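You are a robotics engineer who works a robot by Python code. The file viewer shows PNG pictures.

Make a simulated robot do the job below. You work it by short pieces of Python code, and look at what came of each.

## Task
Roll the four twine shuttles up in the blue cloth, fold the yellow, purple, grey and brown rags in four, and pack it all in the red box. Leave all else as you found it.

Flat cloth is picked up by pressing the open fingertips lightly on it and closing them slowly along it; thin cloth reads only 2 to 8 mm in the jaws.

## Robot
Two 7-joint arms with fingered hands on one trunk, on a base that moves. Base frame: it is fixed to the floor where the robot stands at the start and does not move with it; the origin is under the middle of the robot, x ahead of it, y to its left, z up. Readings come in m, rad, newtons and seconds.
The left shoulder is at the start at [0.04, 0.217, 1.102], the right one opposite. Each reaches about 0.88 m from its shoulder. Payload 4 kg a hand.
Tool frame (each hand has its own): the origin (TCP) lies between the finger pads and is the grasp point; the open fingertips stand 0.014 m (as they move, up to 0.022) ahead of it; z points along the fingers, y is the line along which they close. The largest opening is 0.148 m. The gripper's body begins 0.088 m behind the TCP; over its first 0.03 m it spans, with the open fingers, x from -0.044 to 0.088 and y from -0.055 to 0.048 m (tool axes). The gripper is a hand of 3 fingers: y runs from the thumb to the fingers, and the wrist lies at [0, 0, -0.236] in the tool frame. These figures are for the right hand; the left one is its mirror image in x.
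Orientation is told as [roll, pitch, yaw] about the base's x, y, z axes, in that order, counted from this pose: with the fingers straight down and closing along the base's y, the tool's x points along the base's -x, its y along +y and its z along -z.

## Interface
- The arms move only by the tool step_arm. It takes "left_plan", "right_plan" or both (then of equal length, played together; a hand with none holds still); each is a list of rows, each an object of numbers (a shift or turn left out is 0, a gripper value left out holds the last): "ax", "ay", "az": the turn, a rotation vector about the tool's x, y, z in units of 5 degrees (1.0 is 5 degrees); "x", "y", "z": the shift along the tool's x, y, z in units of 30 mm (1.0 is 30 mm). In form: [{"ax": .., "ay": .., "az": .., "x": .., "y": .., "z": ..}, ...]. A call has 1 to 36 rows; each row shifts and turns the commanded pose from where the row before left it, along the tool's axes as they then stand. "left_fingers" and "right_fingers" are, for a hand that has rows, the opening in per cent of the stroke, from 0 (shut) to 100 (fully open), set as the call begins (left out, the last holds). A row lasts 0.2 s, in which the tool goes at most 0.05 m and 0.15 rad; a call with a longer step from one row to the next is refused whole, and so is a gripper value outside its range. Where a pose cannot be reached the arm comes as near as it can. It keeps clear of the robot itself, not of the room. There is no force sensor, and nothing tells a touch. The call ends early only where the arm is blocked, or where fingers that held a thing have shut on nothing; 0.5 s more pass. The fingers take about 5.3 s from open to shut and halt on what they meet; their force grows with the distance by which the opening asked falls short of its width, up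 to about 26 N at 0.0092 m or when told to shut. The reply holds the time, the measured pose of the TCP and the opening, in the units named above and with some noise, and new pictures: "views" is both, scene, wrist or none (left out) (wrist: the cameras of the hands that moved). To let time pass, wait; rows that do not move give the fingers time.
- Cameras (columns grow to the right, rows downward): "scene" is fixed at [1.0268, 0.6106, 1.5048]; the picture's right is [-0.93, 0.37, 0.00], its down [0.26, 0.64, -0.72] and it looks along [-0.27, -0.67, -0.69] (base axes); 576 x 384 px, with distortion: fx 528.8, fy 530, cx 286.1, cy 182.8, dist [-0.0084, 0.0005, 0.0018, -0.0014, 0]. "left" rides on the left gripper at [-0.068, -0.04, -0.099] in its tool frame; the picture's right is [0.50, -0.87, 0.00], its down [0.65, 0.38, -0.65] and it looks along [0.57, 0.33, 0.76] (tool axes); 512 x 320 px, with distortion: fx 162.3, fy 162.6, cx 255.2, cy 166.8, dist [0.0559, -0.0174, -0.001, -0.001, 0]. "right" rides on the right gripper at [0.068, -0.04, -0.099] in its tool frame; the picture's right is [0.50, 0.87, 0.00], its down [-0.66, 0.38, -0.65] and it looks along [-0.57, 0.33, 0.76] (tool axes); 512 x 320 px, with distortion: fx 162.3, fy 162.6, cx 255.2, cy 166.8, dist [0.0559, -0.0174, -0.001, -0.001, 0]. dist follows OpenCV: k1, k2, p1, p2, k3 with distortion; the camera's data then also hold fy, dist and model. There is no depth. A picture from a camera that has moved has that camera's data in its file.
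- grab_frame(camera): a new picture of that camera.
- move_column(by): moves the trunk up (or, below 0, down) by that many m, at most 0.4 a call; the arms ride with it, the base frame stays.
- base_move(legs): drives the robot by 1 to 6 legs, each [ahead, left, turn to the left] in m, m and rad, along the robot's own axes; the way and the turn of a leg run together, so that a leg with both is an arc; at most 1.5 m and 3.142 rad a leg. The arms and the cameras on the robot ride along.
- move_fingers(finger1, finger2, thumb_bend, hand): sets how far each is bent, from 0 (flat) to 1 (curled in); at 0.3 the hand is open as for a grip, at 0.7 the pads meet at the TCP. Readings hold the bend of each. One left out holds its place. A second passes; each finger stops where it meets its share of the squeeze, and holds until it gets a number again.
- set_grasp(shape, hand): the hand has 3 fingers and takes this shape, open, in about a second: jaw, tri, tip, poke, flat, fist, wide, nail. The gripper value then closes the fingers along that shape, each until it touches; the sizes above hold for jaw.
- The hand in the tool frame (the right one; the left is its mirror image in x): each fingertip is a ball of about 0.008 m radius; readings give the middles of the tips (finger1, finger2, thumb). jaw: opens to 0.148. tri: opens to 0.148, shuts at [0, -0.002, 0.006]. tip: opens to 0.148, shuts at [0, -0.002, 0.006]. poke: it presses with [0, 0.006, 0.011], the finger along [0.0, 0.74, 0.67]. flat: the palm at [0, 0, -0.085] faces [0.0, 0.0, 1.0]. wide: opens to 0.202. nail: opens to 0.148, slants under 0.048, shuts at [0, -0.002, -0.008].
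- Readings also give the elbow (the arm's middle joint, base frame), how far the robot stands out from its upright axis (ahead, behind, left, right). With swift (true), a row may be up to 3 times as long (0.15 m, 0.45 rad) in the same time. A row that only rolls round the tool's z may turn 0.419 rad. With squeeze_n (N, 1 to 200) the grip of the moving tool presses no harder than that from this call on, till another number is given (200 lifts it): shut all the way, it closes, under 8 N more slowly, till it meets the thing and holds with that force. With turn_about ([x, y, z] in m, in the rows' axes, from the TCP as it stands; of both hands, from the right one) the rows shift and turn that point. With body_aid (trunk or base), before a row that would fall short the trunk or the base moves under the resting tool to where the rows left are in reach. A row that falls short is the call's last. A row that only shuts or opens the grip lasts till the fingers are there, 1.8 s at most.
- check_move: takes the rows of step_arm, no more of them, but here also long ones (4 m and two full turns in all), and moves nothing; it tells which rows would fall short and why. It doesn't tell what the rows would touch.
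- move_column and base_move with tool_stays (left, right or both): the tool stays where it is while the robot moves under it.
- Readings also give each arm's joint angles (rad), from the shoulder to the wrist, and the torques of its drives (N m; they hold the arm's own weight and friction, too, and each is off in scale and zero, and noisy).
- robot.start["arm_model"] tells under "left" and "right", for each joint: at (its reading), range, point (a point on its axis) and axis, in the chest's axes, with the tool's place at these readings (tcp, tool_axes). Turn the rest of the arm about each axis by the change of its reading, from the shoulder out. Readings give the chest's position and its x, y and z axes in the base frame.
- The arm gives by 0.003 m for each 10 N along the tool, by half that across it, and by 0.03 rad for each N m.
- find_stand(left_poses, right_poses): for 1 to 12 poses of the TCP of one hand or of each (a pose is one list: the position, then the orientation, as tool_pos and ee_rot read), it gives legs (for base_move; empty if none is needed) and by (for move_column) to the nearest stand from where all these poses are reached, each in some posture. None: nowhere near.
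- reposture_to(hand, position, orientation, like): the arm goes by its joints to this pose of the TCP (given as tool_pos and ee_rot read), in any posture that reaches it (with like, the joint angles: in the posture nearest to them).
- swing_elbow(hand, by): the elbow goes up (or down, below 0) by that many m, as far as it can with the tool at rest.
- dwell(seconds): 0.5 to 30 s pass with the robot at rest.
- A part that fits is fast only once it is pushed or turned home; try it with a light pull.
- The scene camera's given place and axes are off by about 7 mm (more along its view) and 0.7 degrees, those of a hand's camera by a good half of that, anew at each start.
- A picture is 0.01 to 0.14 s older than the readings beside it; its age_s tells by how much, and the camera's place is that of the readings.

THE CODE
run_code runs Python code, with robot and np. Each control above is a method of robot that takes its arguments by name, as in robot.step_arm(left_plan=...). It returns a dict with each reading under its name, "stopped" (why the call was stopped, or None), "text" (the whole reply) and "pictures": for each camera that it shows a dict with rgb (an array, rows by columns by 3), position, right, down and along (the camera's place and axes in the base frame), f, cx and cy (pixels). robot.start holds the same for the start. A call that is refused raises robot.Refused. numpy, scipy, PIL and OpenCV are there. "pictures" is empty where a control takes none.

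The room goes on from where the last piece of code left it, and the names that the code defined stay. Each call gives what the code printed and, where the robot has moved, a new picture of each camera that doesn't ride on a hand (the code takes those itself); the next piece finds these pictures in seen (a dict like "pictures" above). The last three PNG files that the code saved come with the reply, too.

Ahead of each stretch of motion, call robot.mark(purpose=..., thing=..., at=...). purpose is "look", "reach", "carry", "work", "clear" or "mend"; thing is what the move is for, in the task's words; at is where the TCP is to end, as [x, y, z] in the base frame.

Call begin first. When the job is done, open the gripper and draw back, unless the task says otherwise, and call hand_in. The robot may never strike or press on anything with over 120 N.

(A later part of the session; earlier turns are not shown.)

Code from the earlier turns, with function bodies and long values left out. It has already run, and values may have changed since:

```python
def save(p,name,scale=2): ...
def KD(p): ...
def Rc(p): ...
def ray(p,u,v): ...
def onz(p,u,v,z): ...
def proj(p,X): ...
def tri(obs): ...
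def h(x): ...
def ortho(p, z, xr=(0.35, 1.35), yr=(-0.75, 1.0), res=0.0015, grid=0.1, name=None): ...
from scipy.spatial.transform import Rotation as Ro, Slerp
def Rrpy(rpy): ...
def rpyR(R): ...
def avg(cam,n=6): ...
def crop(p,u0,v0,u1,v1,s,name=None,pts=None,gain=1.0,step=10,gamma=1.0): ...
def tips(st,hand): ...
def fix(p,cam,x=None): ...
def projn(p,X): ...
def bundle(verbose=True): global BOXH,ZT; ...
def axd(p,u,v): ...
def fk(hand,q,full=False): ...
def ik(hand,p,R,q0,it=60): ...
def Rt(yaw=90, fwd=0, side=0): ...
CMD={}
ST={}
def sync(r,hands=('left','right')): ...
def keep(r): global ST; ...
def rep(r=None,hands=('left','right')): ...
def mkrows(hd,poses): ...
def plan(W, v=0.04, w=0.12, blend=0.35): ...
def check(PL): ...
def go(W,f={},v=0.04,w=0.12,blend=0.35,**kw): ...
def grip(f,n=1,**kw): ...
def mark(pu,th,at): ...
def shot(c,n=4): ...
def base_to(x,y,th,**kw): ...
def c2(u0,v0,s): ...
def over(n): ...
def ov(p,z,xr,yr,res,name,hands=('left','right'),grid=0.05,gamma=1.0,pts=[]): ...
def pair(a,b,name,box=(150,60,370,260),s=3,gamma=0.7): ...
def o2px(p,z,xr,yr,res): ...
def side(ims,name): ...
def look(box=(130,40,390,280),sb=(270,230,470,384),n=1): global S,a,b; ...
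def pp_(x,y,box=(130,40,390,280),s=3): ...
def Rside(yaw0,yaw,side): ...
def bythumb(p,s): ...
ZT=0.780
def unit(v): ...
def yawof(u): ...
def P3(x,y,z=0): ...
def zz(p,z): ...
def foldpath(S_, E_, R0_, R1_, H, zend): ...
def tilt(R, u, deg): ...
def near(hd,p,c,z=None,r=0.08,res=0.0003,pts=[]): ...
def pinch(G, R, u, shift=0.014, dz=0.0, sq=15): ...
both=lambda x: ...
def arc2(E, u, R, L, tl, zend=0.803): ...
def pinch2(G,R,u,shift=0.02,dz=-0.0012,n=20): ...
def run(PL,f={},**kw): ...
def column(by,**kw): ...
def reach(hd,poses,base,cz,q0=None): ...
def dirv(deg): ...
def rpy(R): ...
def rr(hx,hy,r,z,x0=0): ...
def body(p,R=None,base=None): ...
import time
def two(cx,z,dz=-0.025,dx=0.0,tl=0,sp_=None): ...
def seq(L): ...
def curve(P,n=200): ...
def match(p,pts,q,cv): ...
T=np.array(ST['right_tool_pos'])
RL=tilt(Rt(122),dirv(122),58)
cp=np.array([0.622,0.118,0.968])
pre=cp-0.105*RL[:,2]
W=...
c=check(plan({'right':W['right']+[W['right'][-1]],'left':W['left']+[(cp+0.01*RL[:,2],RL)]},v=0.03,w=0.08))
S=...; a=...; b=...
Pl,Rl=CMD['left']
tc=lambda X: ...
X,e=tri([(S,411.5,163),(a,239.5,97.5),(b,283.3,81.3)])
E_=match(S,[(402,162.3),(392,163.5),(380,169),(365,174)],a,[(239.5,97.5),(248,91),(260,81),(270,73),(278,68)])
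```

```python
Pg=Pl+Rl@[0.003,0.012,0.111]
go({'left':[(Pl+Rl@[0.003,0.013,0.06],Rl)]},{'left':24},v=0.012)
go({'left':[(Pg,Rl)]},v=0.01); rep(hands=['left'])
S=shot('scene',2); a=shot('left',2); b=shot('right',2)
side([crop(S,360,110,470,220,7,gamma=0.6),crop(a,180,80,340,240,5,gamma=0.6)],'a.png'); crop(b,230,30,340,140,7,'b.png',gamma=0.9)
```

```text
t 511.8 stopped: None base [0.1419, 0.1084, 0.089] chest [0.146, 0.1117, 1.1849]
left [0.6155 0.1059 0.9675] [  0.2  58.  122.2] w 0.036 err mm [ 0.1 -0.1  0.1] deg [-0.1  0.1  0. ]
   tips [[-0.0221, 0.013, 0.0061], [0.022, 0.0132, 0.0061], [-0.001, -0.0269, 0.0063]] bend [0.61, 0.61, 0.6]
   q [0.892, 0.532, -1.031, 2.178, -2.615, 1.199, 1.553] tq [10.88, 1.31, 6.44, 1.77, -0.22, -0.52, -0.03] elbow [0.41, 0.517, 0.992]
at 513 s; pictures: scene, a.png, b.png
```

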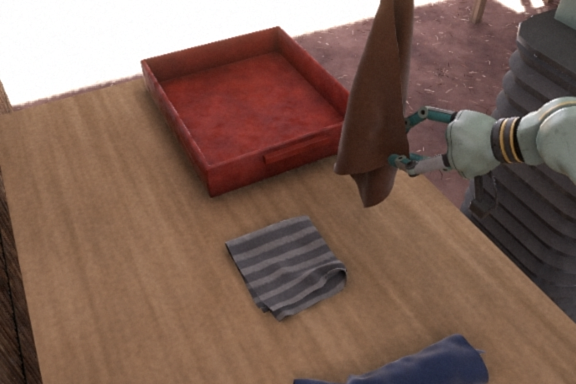

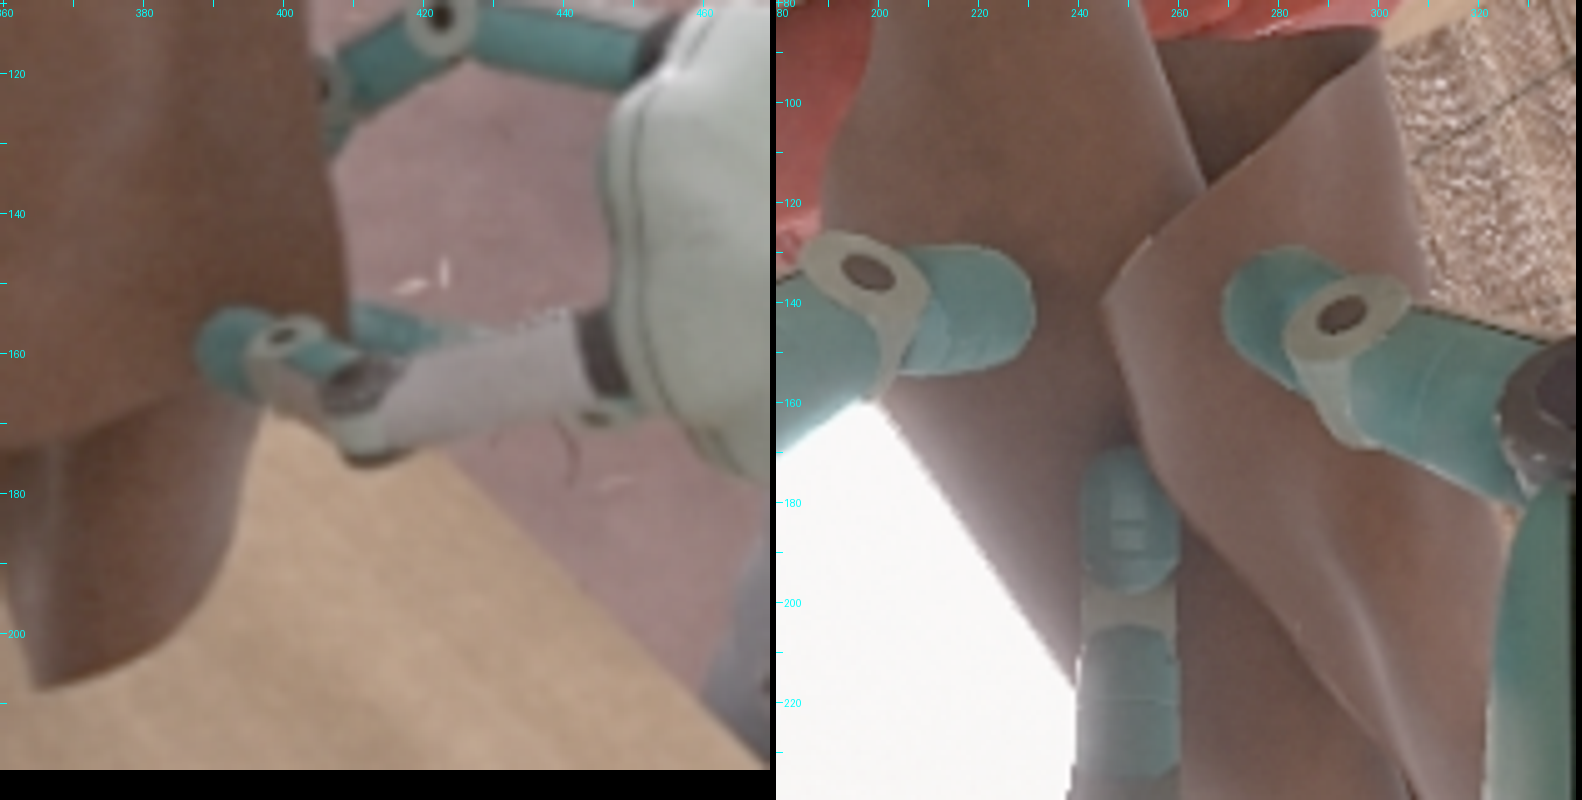

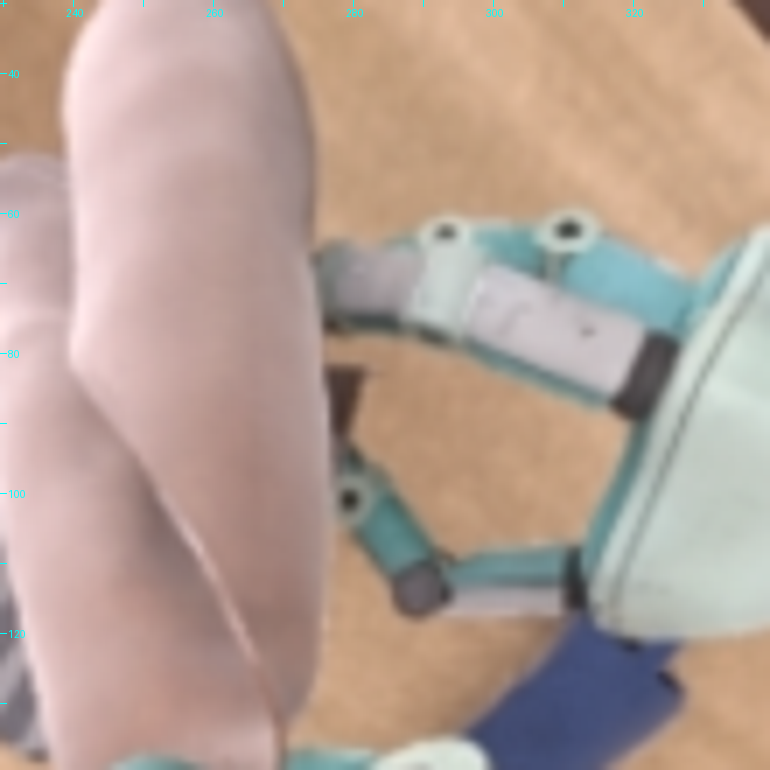

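```python
Pl,Rl=CMD['left']
X,e=tri([(a,244.5,139),(b,281.3,82)]); print(X,e,tc(X))
E_=match(S,[(409,150),(407.5,138)],a,[(244.5,139),(248,152),(253,170),(262,183),(275,197)]); print([tc(p) for p in E_])
dz=float(np.clip(tc(X)[2]+0.007,0,0.012)); print(dz)
go({'left':[(Pl+Rl@[-0.001,-0.004,dz],Rl)]},v=0.004)
grip({'left':0},squeeze_n=18)
if ST['left_gripper_width']>0.006: grip({'left':0})
rep(hands=['left'])
S=shot('scene',2); a=shot('left',2); b=shot('right',2)
side([crop(S,360,110,470,220,7,gamma=0.6),crop(a,180,80,340,240,5,gamma=0.6)],'a.png')
Tr=np.array(ST['right_tool_pos']); Tl=np.array(ST['left_tool_pos'])
print(np.linalg.norm((Tr+CMD['right'][1]@[0,0,0.007])-(Tl+CMD['left'][1]@[0,0,0.006])))
```

```text
[0.6166 0.1145 0.9512] [0.0014, 0.0014] [-0.017 -0.006  0.003]
(409, 150) (array([0.6125, 0.1111, 0.9711]), [0.0, 0.0]) [252. 166.]
(407.5, 138) (array([0.6172, 0.1075, 0.9934]), [0.0, 0.0]) [268. 189.]
[array([ 0.   , -0.   , -0.007]), array([ 0.022, -0.002, -0.014])]
0.01
t 516.5 stopped: None base [0.1419, 0.1084, 0.089] chest [0.146, 0.1118, 1.1849]
left [0.623  0.101  0.9608] [  0.1  58.  122.2] w 0.0 err mm [ 0.  -0.4 -0.4] deg [-0.   0.1  0.1]
   tips [[-0.0032, 0.0053, 0.0068], [0.0068, 0.0054, 0.0064], [0.0, -0.0082, 0.007]] bend [0.7, 0.69, 0.7]
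   q [0.885, 0.515, -1.037, 2.142, -2.615, 1.182, 1.538] tq [11.37, 1.24, 6.72, 2.3, -0.16, -0.47, 0.08] elbow [0.412, 0.51, 0.988]
0.2727470783211302
at 518 s; pictures: scene, a.png
```

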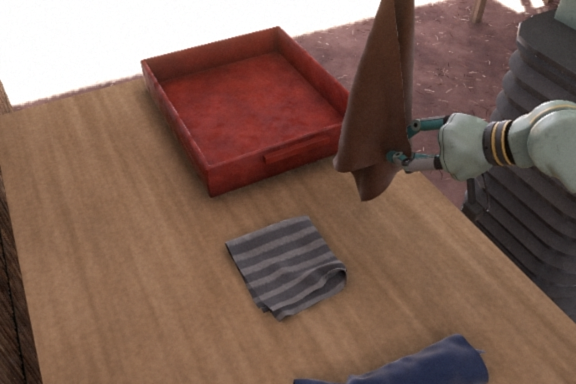

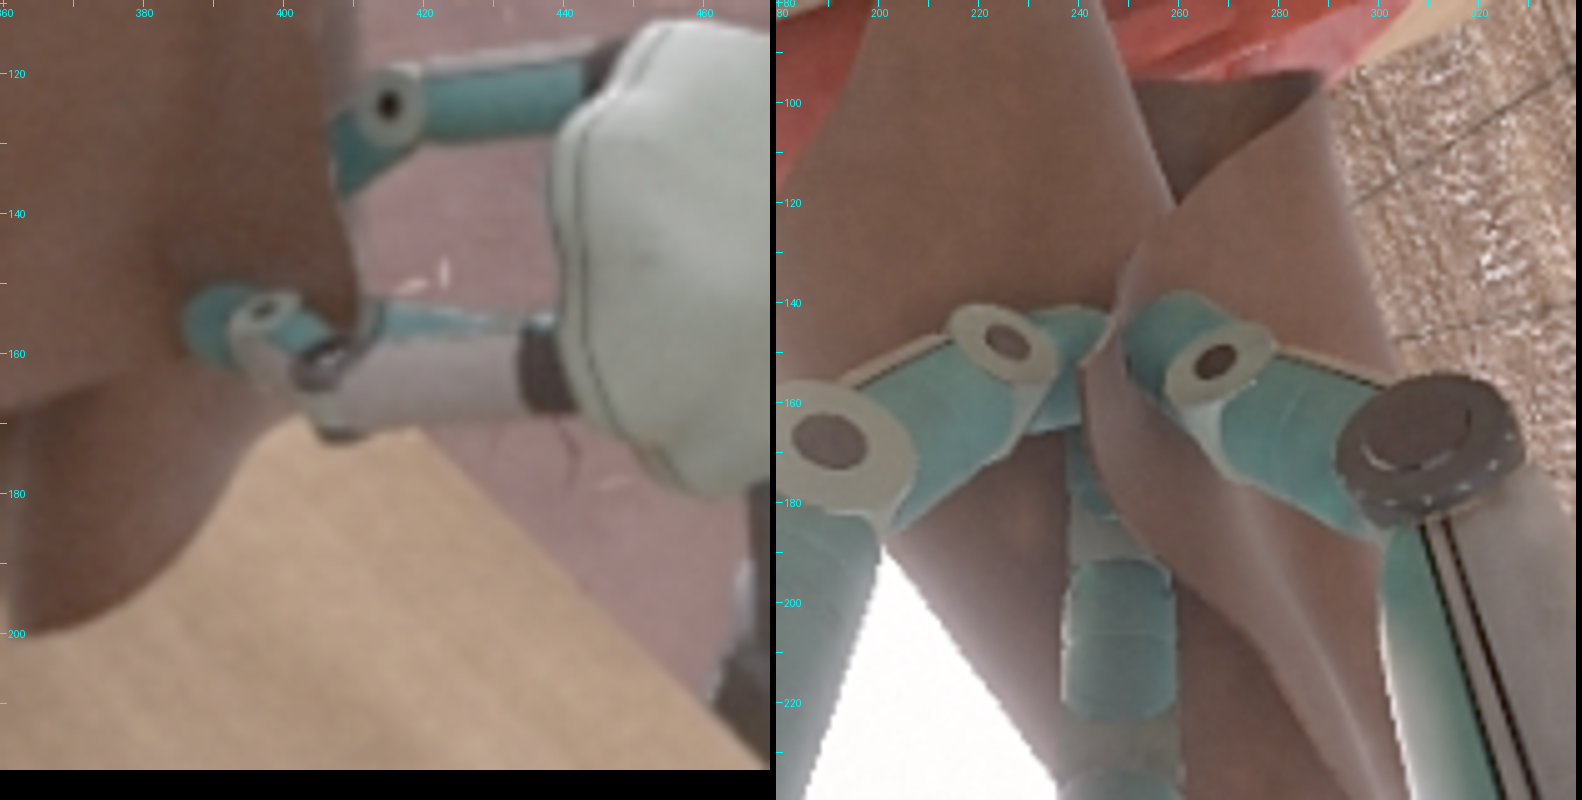

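```python
mark('work','brown rag',[0.66,0.257,1.125])
uw=dirv(5); vw=dirv(95); Rw=Rt(95)
Cc=np.array([0.672,0.125,1.125]); sp=0.263
Rr0=CMD['right'][1]; Rl0=CMD['left'][1]; Pr0=CMD['right'][0]; Pl0=CMD['left'][0]
PrE=Cc-sp/2*vw; PlE=Cc+sp/2*vw
d0=unit(Pl0-Pr0); W={'left':[],'right':[]}
for s,k in [(0.25,0.15),(0.5,0.4),(0.75,0.72),(1.0,1.0)]:
    pr=Pr0+(PrE-Pr0)*s; pr[2]=Pr0[2]+(PrE[2]-Pr0[2])*k
    ang=np.arccos(d0@vw); d=(np.sin((1-s)*ang)*d0+np.sin(s*ang)*vw)/np.sin(ang)
    L=0.258 if s<1 else sp
    W['right'].append((pr,Slerp([0,1],Ro.from_matrix([Rr0,Rw]))(s).as_matrix()))
    W['left'].append((pr+L*d,Slerp([0,1],Ro.from_matrix([Rl0,Rw]))(s).as_matrix()))
PLN=plan(W,v=0.022,w=0.08); c=check(PLN)
if 'every row is in reach' in c['text']:
    run(PLN); rep(); time.sleep(2)
    S=shot('scene',2); a=shot('left',2); b=shot('right',2)
    crop(S,270,0,540,340,3,'a.png',gamma=0.6); pair(a,b,'b.png',box=(160,20,360,260),s=4)
```

```text
19 rows: every row is in reach
left fingertips at the last pose, as now bent (base frame): [[0.655, 0.26, 1.118], [0.656, 0.249, 1.118], [0.668, 0.257, 1.118]]
right fingertips at the last pose, as now bent (base frame): [[0.677, -0.015, 1.117], [0.674, -0.001, 1.117], [0.687, -0.007, 1.117]]
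t 523.2 stopped: None base [0.1419, 0.1084, 0.089] chest [0.1466, 0.1113, 1.1843]
left [0.6607 0.256  1.125 ] [-0.1  0.3 95. ] w 0.0 err mm [0.2 0.  0. ] deg [-0.3 -0.1 -0. ]
   tips [[-0.0032, 0.0053, 0.0068], [0.006, 0.0055, 0.0068], [0.0, -0.0082, 0.007]] bend [0.7, 0.69, 0.7]
   q [1.937, 0.382, -1.592, 1.426, -1.99, 2.138, 0.326] tq [14.13, 0.28, 6.46, -1.61, -0.04, -0.04, 0.18] elbow [0.477, 0.467, 1.31]
right [ 0.6827 -0.0079  1.1239] [ 0.  -0.1 94.7] w 0.0 err mm [-0.8 -1.9 -1.1] deg [ 0.1  0.  -0.3]
   tips [[0.007, 0.0077, 0.0072], [-0.0081, 0.0068, 0.0068], [0.0, -0.0036, 0.0072]] bend [0.68, 0.68, 0.7]
   q [1.962, 0.532, -1.634, 1.491, -1.99, 2.143, 0.237] tq [18.84, -1.07, 6.65, -0.64, 0.13, 0.11, -0.09] elbow [0.518, -0.233, 1.309]
at 524 s; pictures: scene, a.png, b.png
```

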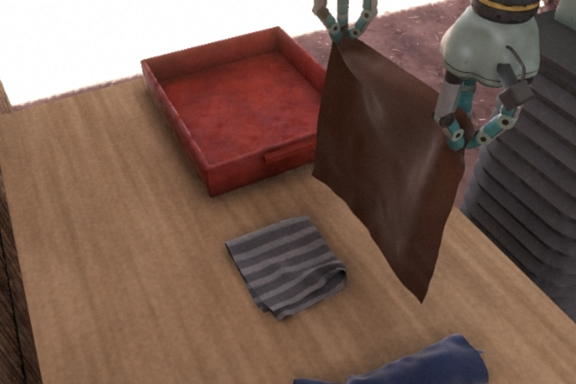

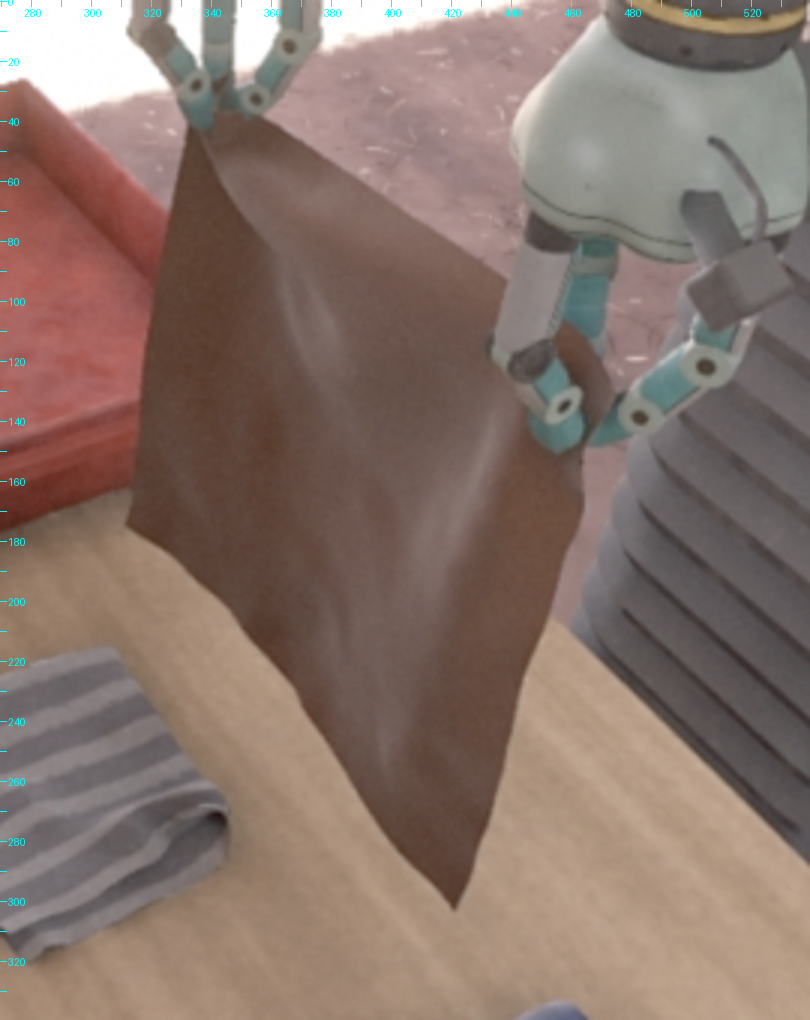

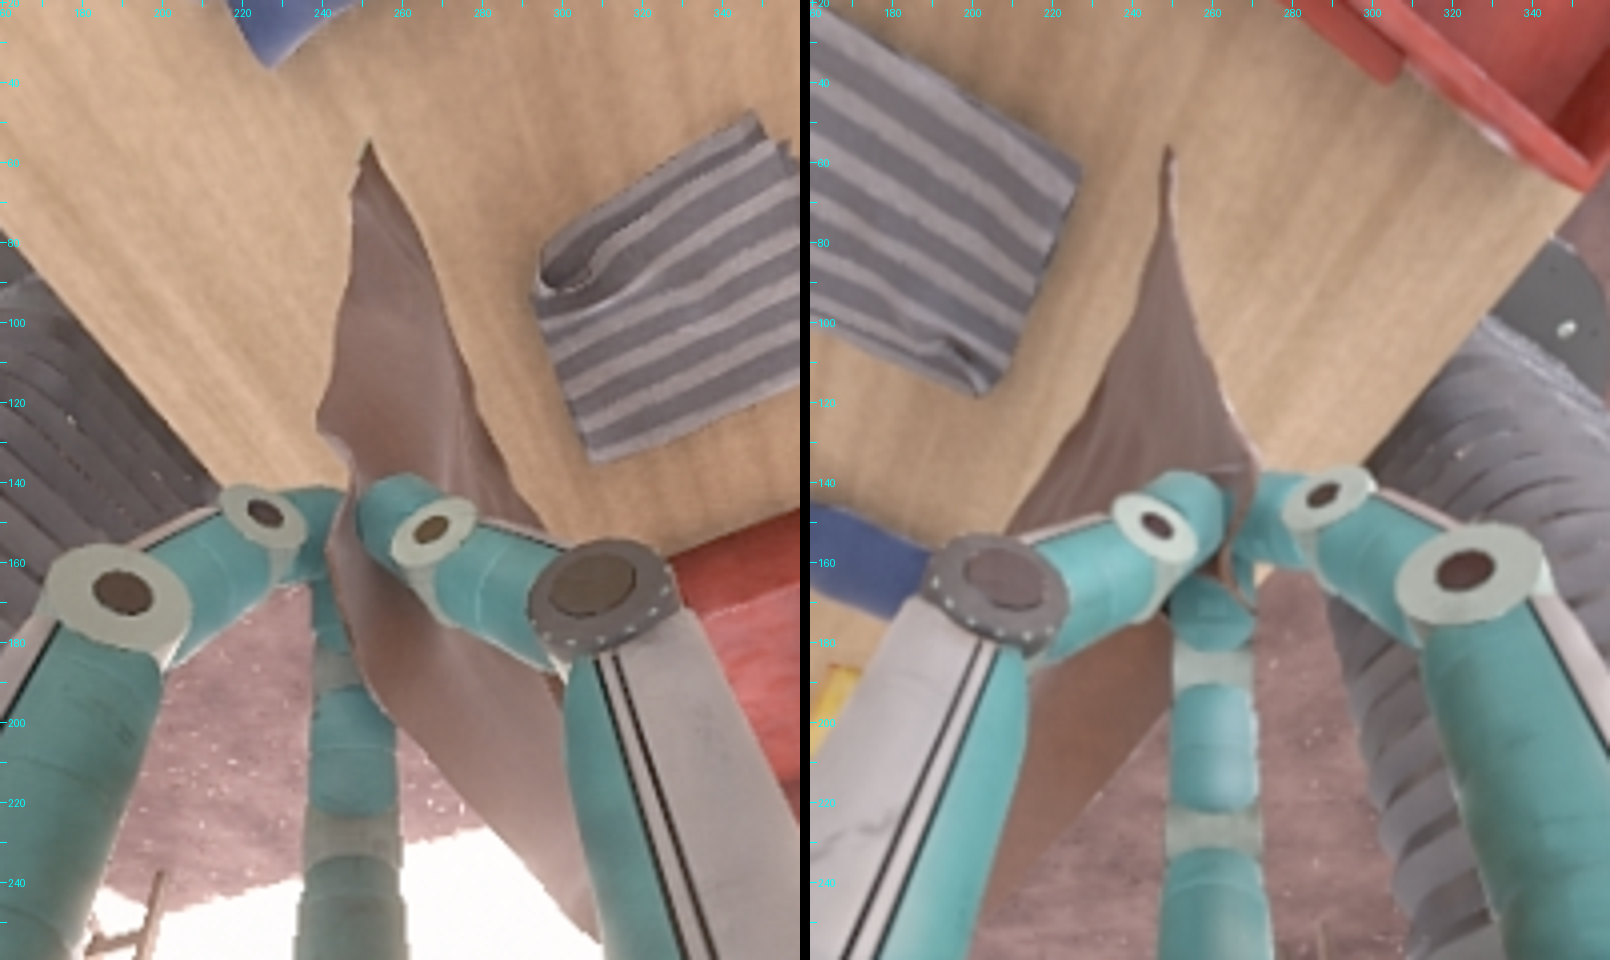

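```python
BL,e1=tri([(S,420.8,303),(a,251.7,54)]); BR,e2=tri([(S,311.3,174.5),(b,249,55)]); print(BL,e1,BR,e2,np.linalg.norm(BL-BR))
dzr=float(np.clip(BL[2]-BR[2],-0.02,0.02))*0.7; print(dzr)
mark('work','brown rag',[0.65,0.257,0.803])
def two(cx,z,dz=0.0,dx=0.0,tl=0,sp_=None):
    c=np.array([0.672,0.125,0])+(cx-0.672)*uw; s_=sp_ or sp
    return {'left':(zz(c+s_/2*vw,z),tilt(Rw,uw,tl)),'right':(zz(c-s_/2*vw+dx*uw,z+dz),tilt(Rw,uw,tl))}
zt=1.125-(BL[2]-0.78)
L1=[two(0.668,zt+0.008,dzr),two(0.615,zt-0.026,dzr),two(0.478,0.912,dzr)]
c=check(plan(seq(L1),v=0.02))
if 'every row is in reach' in c['text']:
    go(seq(L1),v=[0.015,0.018,0.022]); rep()
    S=shot('scene',2); a=shot('left',2); b=shot('right',2)
    crop(S,280,100,576,384,3,'a.png',gamma=0.6)
    side([ov(p,ZT+0.001,(0.4,0.8),(-0.1,0.34),0.0007,None,gamma=0.6) for p in (S,a,b)],'c.png')
```

```text
[0.6718 0.2823 0.8306] [0.0007, 0.0007] [ 0.7104 -0.0249  0.8359] [0.0001, 0.0001] 0.30970168191010633
-0.0037409432292506146
16 rows: every row is in reach
left fingertips at the last pose, as now bent (base frame): [[0.462, 0.243, 0.904], [0.462, 0.233, 0.904], [0.475, 0.24, 0.904]]
right fingertips at the last pose, as now bent (base frame): [[0.483, -0.031, 0.9], [0.482, -0.016, 0.9], [0.494, -0.023, 0.9]]
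t 528.2 stopped: None base [0.1419, 0.1084, 0.089] chest [0.1455, 0.1111, 1.1841]
left [0.4665 0.2389 0.912 ] [ 0.   0.2 95. ] w 0.0 err mm [-0.8 -0.2  0. ] deg [-0.2 -0.  -0. ]
   tips [[-0.0032, 0.0053, 0.0068], [0.006, 0.0055, 0.0068], [0.0, -0.0082, 0.007]] bend [0.7, 0.69, 0.7]
   q [1.464, 0.534, -1.588, 2.344, -2.314, 1.925, 1.185] tq [11.47, 0.45, 6.18, -0.13, -0.06, -0.05, 0.02] elbow [0.473, 0.519, 1.15]
right [ 0.4903 -0.0237  0.9075] [ 0.  -0.1 94.8] w 0.0 err mm [ 0.1 -0.8 -0.8] deg [ 0.1  0.  -0.2]
   tips [[0.007, 0.0077, 0.0072], [-0.0081, 0.0068, 0.0068], [0.0, -0.0036, 0.0072]] bend [0.68, 0.68, 0.7]
   q [1.447, 0.754, -1.585, 2.407, -2.323, 1.909, 1.044] tq [13.85, 1.5, 5.89, 1.26, 0.17, 0.0, -0.07] elbow [0.503, -0.303, 1.149]
at 528 s; pictures: scene, a.png, c.png
```

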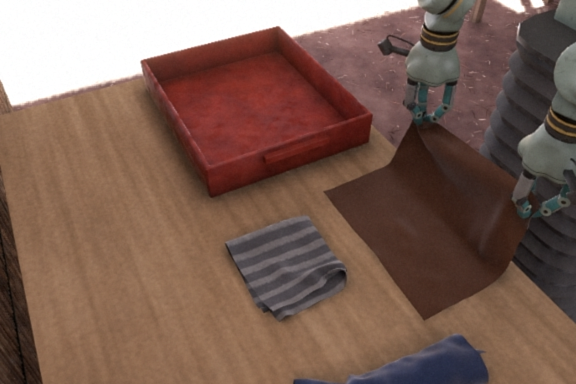

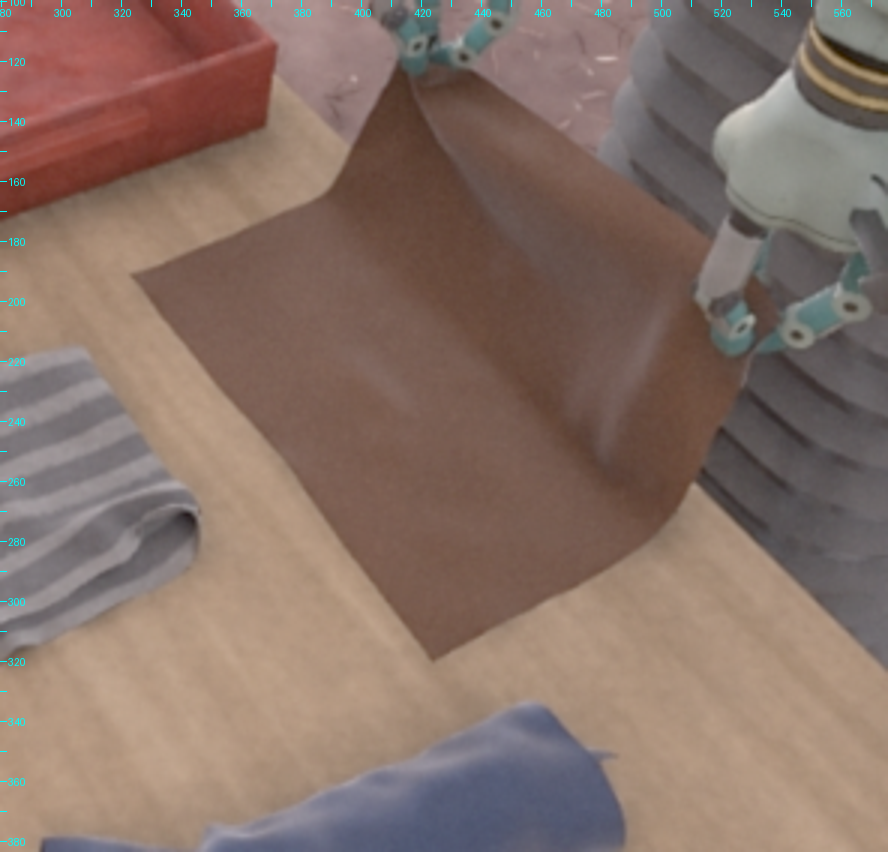

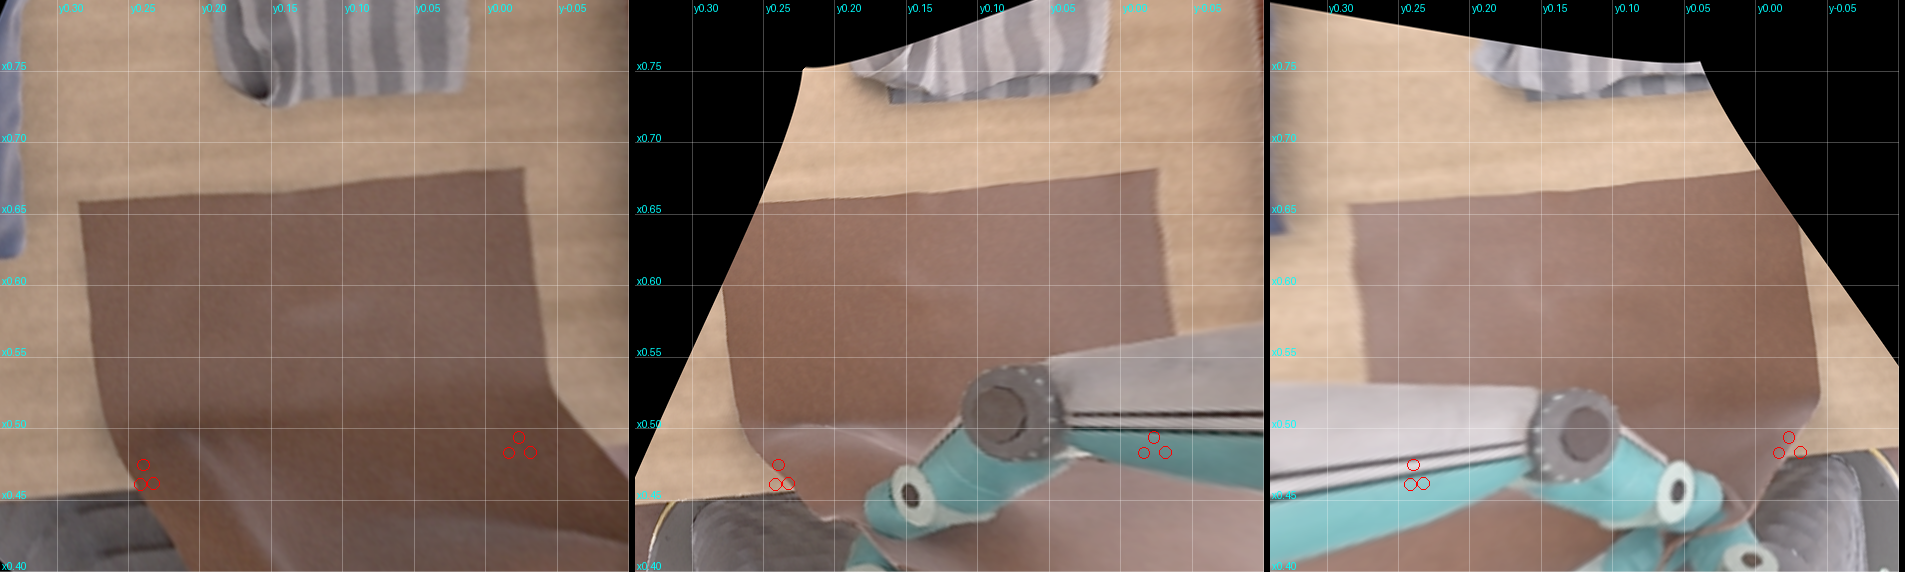

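```python
ug=dirv(5); Rgr=Rt(95)
EN={'left':np.array([0.638,0.263,0.804]),'right':np.array([0.657,-0.0105,0.804])}
W={hd:[(zz(EN[hd]-0.147*ug,0.911+d),tilt(Rgr,ug,5)),(zz(EN[hd]-0.103*ug,0.894+d),tilt(Rgr,ug,11)),(zz(EN[hd]-0.045*ug,0.848),tilt(Rgr,ug,17)),(EN[hd],tilt(Rgr,ug,20))] for hd,d in (('left',0),('right',-0.003))}
PLN=plan(W,v=0.02); c=check(PLN)
if 'every row is in reach' in c['text']:
    run(PLN); rep()
    S=shot('scene',2); a=shot('left',2); b=shot('right',2)
    crop(S,290,130,540,360,4,'a.png',gamma=0.6); pair(a,b,'b.png',box=(120,60,400,300),s=3,gamma=0.6)
    side([ov(p,ZT+0.003,(0.45,0.75),(-0.1,0.34),0.0007,None,gamma=0.6) for p in (S,a,b)],'c.png')
```

```text
11 rows: every row is in reach
left fingertips at the last pose, as now bent (base frame): [[0.631, 0.267, 0.799], [0.631, 0.257, 0.8], [0.643, 0.264, 0.795]]
right fingertips at the last pose, as now bent (base frame): [[0.648, -0.019, 0.799], [0.647, -0.004, 0.799], [0.658, -0.012, 0.795]]
t 531.0 stopped: None base [0.1419, 0.1084, 0.089] chest [0.147, 0.1113, 1.1841]
left [0.6378 0.2628 0.8041] [19.9  0.1 94.9] w 0.0 err mm [-0.2 -0.2  0.1] deg [-0.1 -0.1 -0.1]
   tips [[-0.0046, 0.0054, 0.0054], [0.006, 0.0055, 0.0068], [0.0, -0.0082, 0.007]] bend [0.71, 0.69, 0.7]
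   q [1.367, 0.291, -1.728, 1.141, -1.983, 1.84, 0.25] tq [14.71, 1.06, 6.01, -0.16, -0.06, 0.18, 0.18] elbow [0.503, 0.438, 1.108]
right [ 0.6569 -0.0116  0.8032] [19.8 -0.2 95.1] w 0.0 err mm [-0.1 -1.1 -0.8] deg [ 0.2 -0.2  0.1]
   tips [[0.007, 0.0077, 0.0072], [-0.0081, 0.0068, 0.0068], [0.0, -0.0036, 0.0072]] bend [0.68, 0.68, 0.7]
   q [1.361, 0.435, -1.717, 1.23, -2.011, 1.847, 0.199] tq [19.26, 1.77, 6.49, 1.6, 0.08, 0.26, 0.05] elbow [0.545, -0.198, 1.109]
at 531 s; pictures: scene, a.png, b.png, c.png
```

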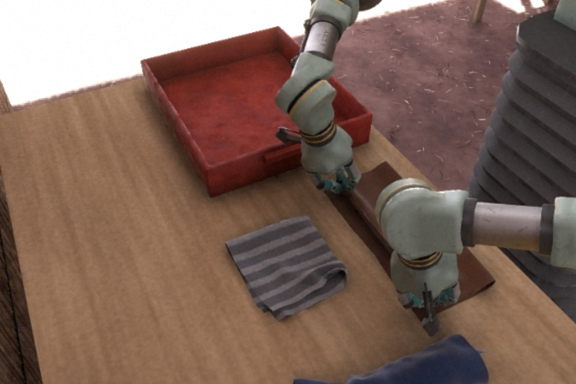

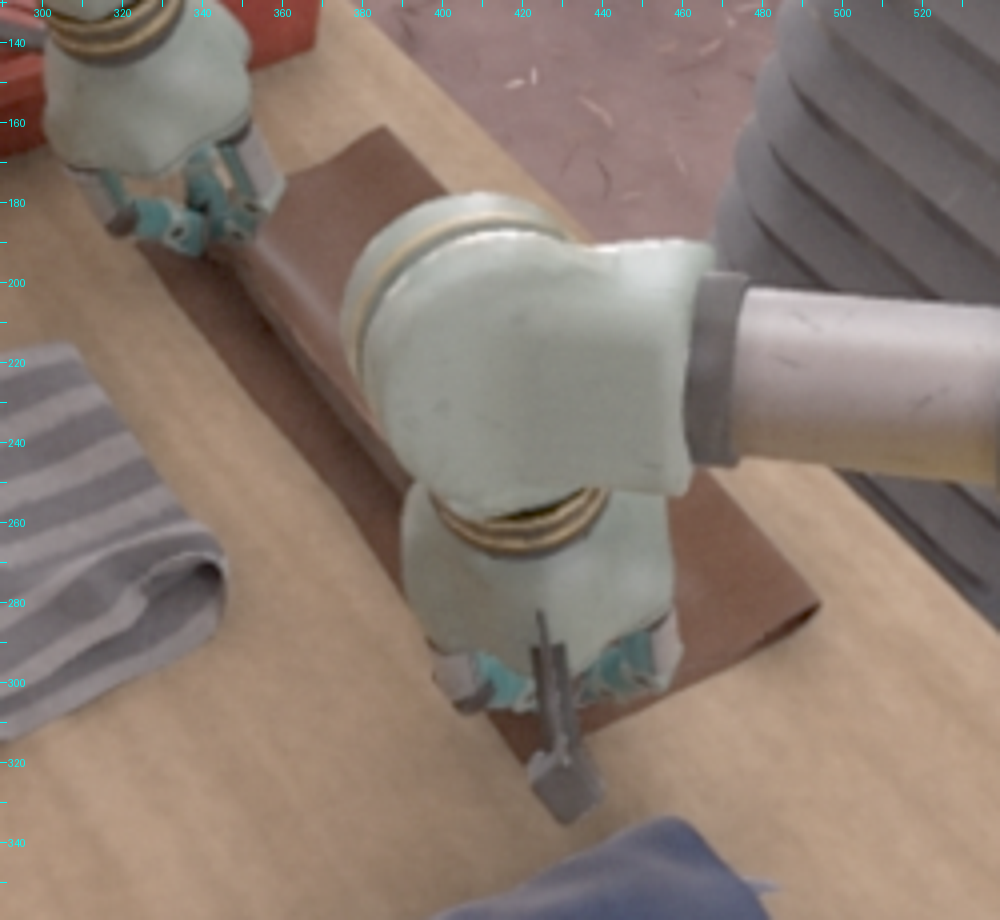

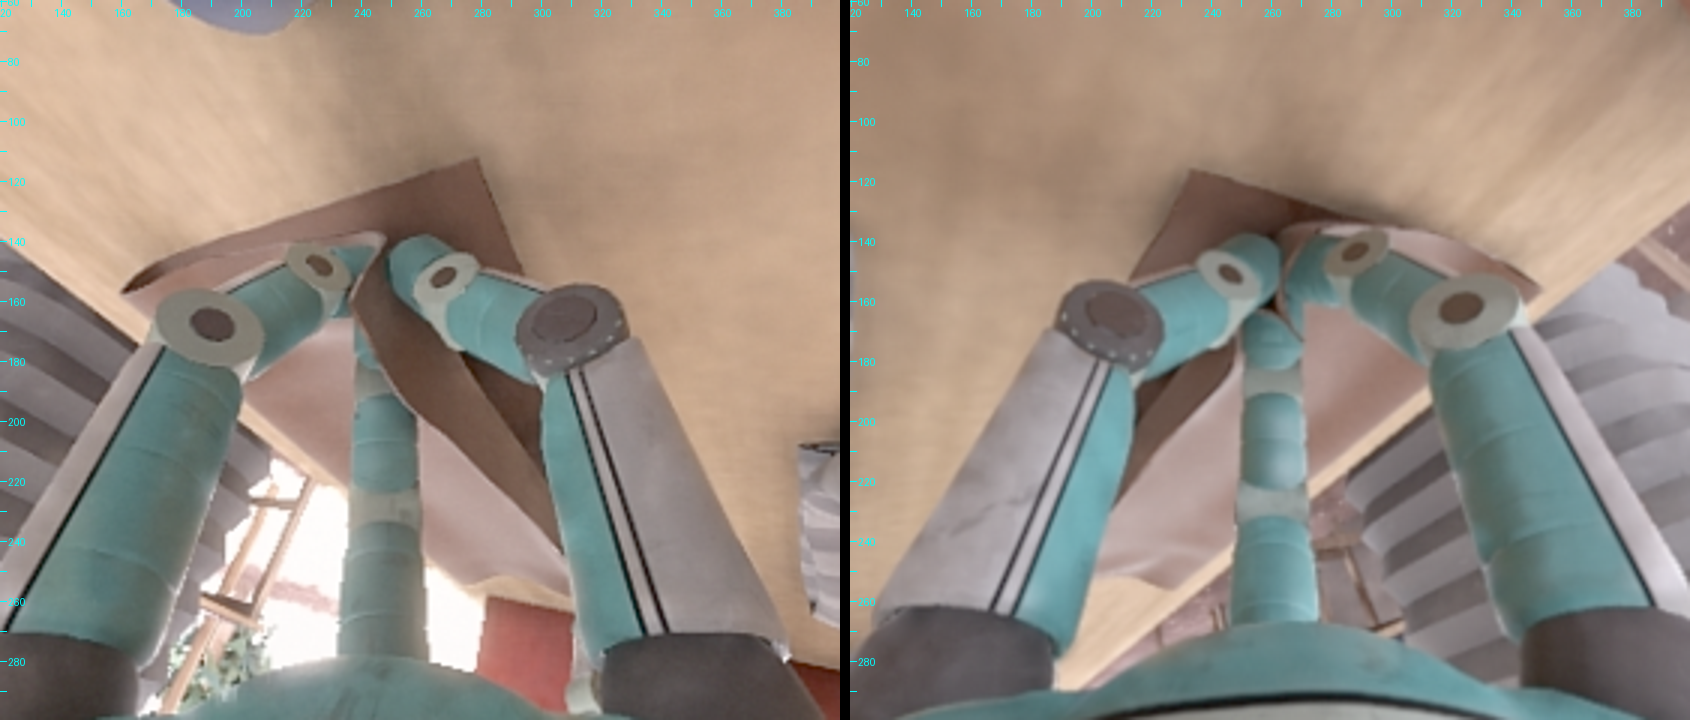

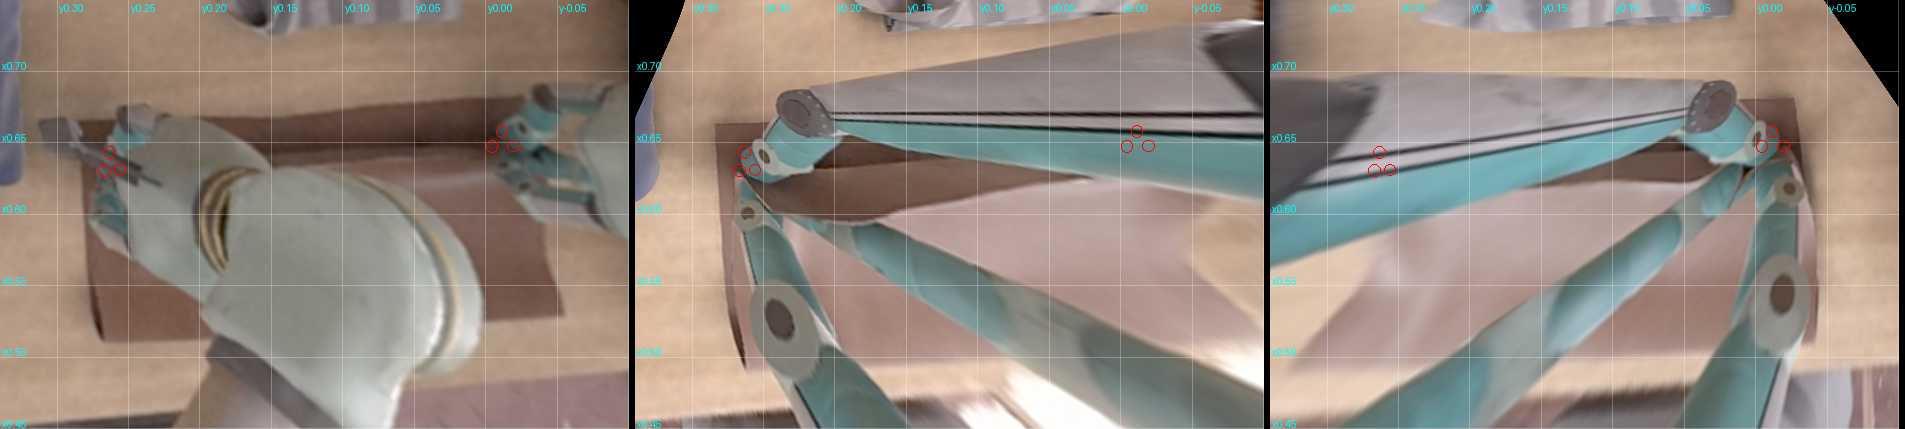

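```python
go({hd:[(zz(EN[hd]+0.002*ug,0.8028),tilt(Rgr,ug,5))] for hd in EN},{'left':15,'right':15},v=0.002,w=0.045)
go({hd:[(zz(EN[hd]+0.042*ug,0.8028),Rgr)] for hd in EN},v=0.009)
S0=shot('scene',1)
mark('reach','brown rag',[0.60,-0.025,0.792])
Lp=CMD['left'][0].copy(); Rp_=CMD['right'][0].copy()
W={'left':[(zz(Lp+[0.003,0,0],0.85),Rgr),(np.array([0.62,0.34,0.925]),Rt(95)),(np.array([0.54,0.44,0.955]),Rt(94))],
   'right':[(zz(Rp_+[0.002,0,0],0.84),Rgr),(np.array([0.66,0.01,0.89]),Rt(135)),(np.array([0.61,0.01,0.885]),Rt(180))]}
PLN=plan(W,v=[0.018,0.035,0.035],w=0.14); c=check(PLN)
run(PLN,{'left':36,'right':36}); rep()
S=shot('scene',3); a=shot('left',3); b=shot('right',3)
crop(S,290,130,540,360,4,'a.png',gamma=0.6)
side([ov(p,ZT+0.003,(0.45,0.75),(-0.1,0.34),0.0006,None,gamma=0.6) for p in (S,b)],'c.png')
```

```text
14 rows: every row is in reach
left fingertips at the last pose, as now bent (base frame): [[0.529, 0.457, 0.949], [0.532, 0.423, 0.949], [0.559, 0.442, 0.949]]
right fingertips at the last pose, as now bent (base frame): [[0.626, 0.0, 0.878], [0.594, 0.0, 0.878], [0.61, 0.028, 0.878]]
t 538.0 stopped: None base [0.1419, 0.1084, 0.089] chest [0.1458, 0.1122, 1.1844]
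left [0.5399 0.441  0.9543] [-0.1  0.4 93.9] w 0.0532 err mm [-0.1  1.  -0.7] deg [-0.4 -0.1 -0.1]
   tips [[-0.0306, 0.0174, 0.0066], [0.03, 0.0165, 0.0066], [0.0004, -0.0349, 0.0064]] bend [0.56, 0.56, 0.56]
   q [1.655, 1.037, -1.656, 2.063, -2.129, 1.855, 0.414] tq [10.52, 0.09, 6.75, -0.32, -0.05, -0.03, 0.05] elbow [0.345, 0.647, 1.201]
right [0.6107 0.0096 0.884 ] [  0.1   0.1 179.8] w 0.0536 err mm [ 0.7 -0.4 -1. ] deg [-0.1 -0.1 -0.2]
   tips [[0.03, 0.0162, 0.0061], [-0.0293, 0.0174, 0.0067], [0.0003, -0.0352, 0.006]] bend [0.56, 0.56, 0.55]
   q [1.613, 0.593, -1.84, 1.916, -2.096, 1.583, -0.621] tq [17.48, 0.53, 7.37, 1.0, 0.16, -0.01, 0.01] elbow [0.533, -0.252, 1.191]
at 538 s; pictures: scene, a.png, c.png
```

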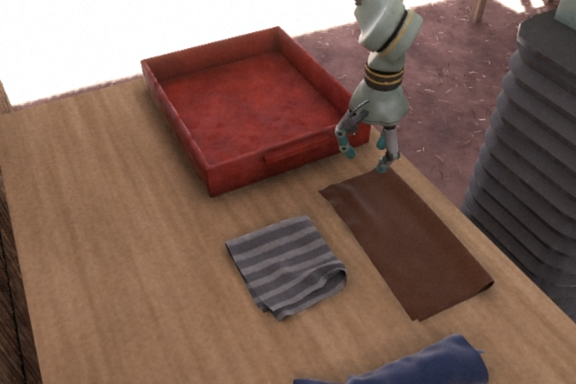

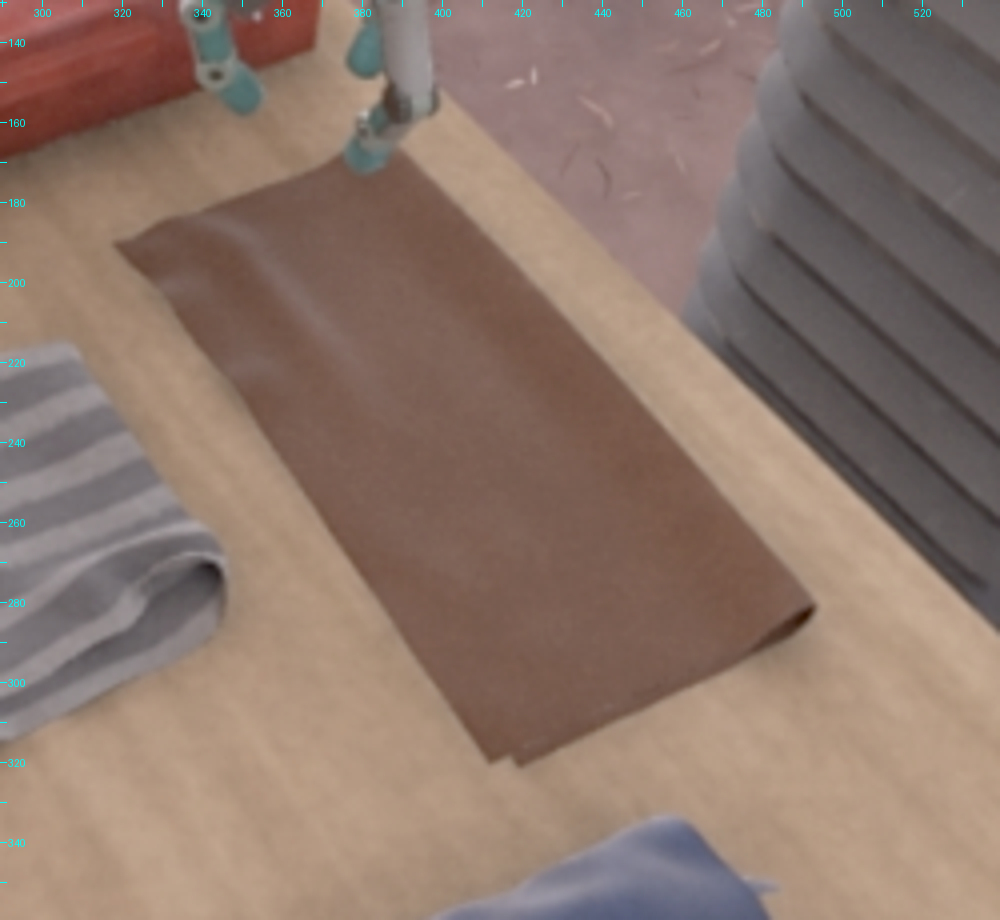

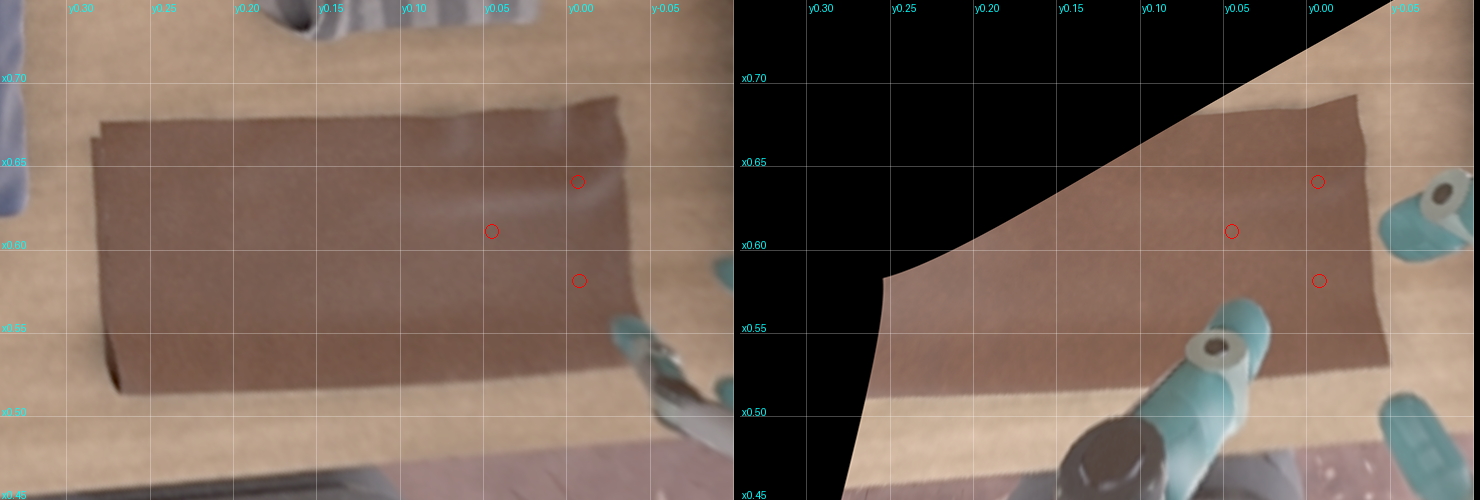

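```python
u7=dirv(94); R7=Rt(yawof(u7)); R7p=tilt(R7,u7,1.5); g7=np.array([0.602,-0.0315,0])
go({'right':[(zz(g7,0.83),R7p),(zz(g7,0.802),R7p),(zz(g7,0.7925),R7p)]},{'right':32},v=[0.025,0.012,0.004]); rep(hands=['right'])
b=shot('right',3); S=shot('scene',3)
side([near('right',b,g7),crop(b,150,60,370,240,3,gamma=0.6)],'a.png'); crop(S,300,120,420,220,8,'b.png',gamma=0.6)
```

```text
t 540.0 stopped: None base [0.1419, 0.1084, 0.089] chest [0.1441, 0.1126, 1.1845]
right [ 0.6019 -0.0305  0.7955] [   1.     0.3 -176. ] w 0.0473 err mm [-0.1  1.   3. ] deg [ 0.5 -0.3 -0. ]
   tips [[0.0272, 0.0161, 0.0063], [-0.026, 0.0159, 0.0058], [-0.0002, -0.0306, 0.0052]] bend [0.57, 0.58, 0.57]
   q [1.457, 0.656, -1.927, 1.887, -2.225, 1.436, -0.668] tq [13.41, 1.81, 4.63, 0.51, -0.23, 0.02, 0.03] elbow [0.52, -0.274, 1.14]
at 540 s; pictures: scene, a.png, b.png
```

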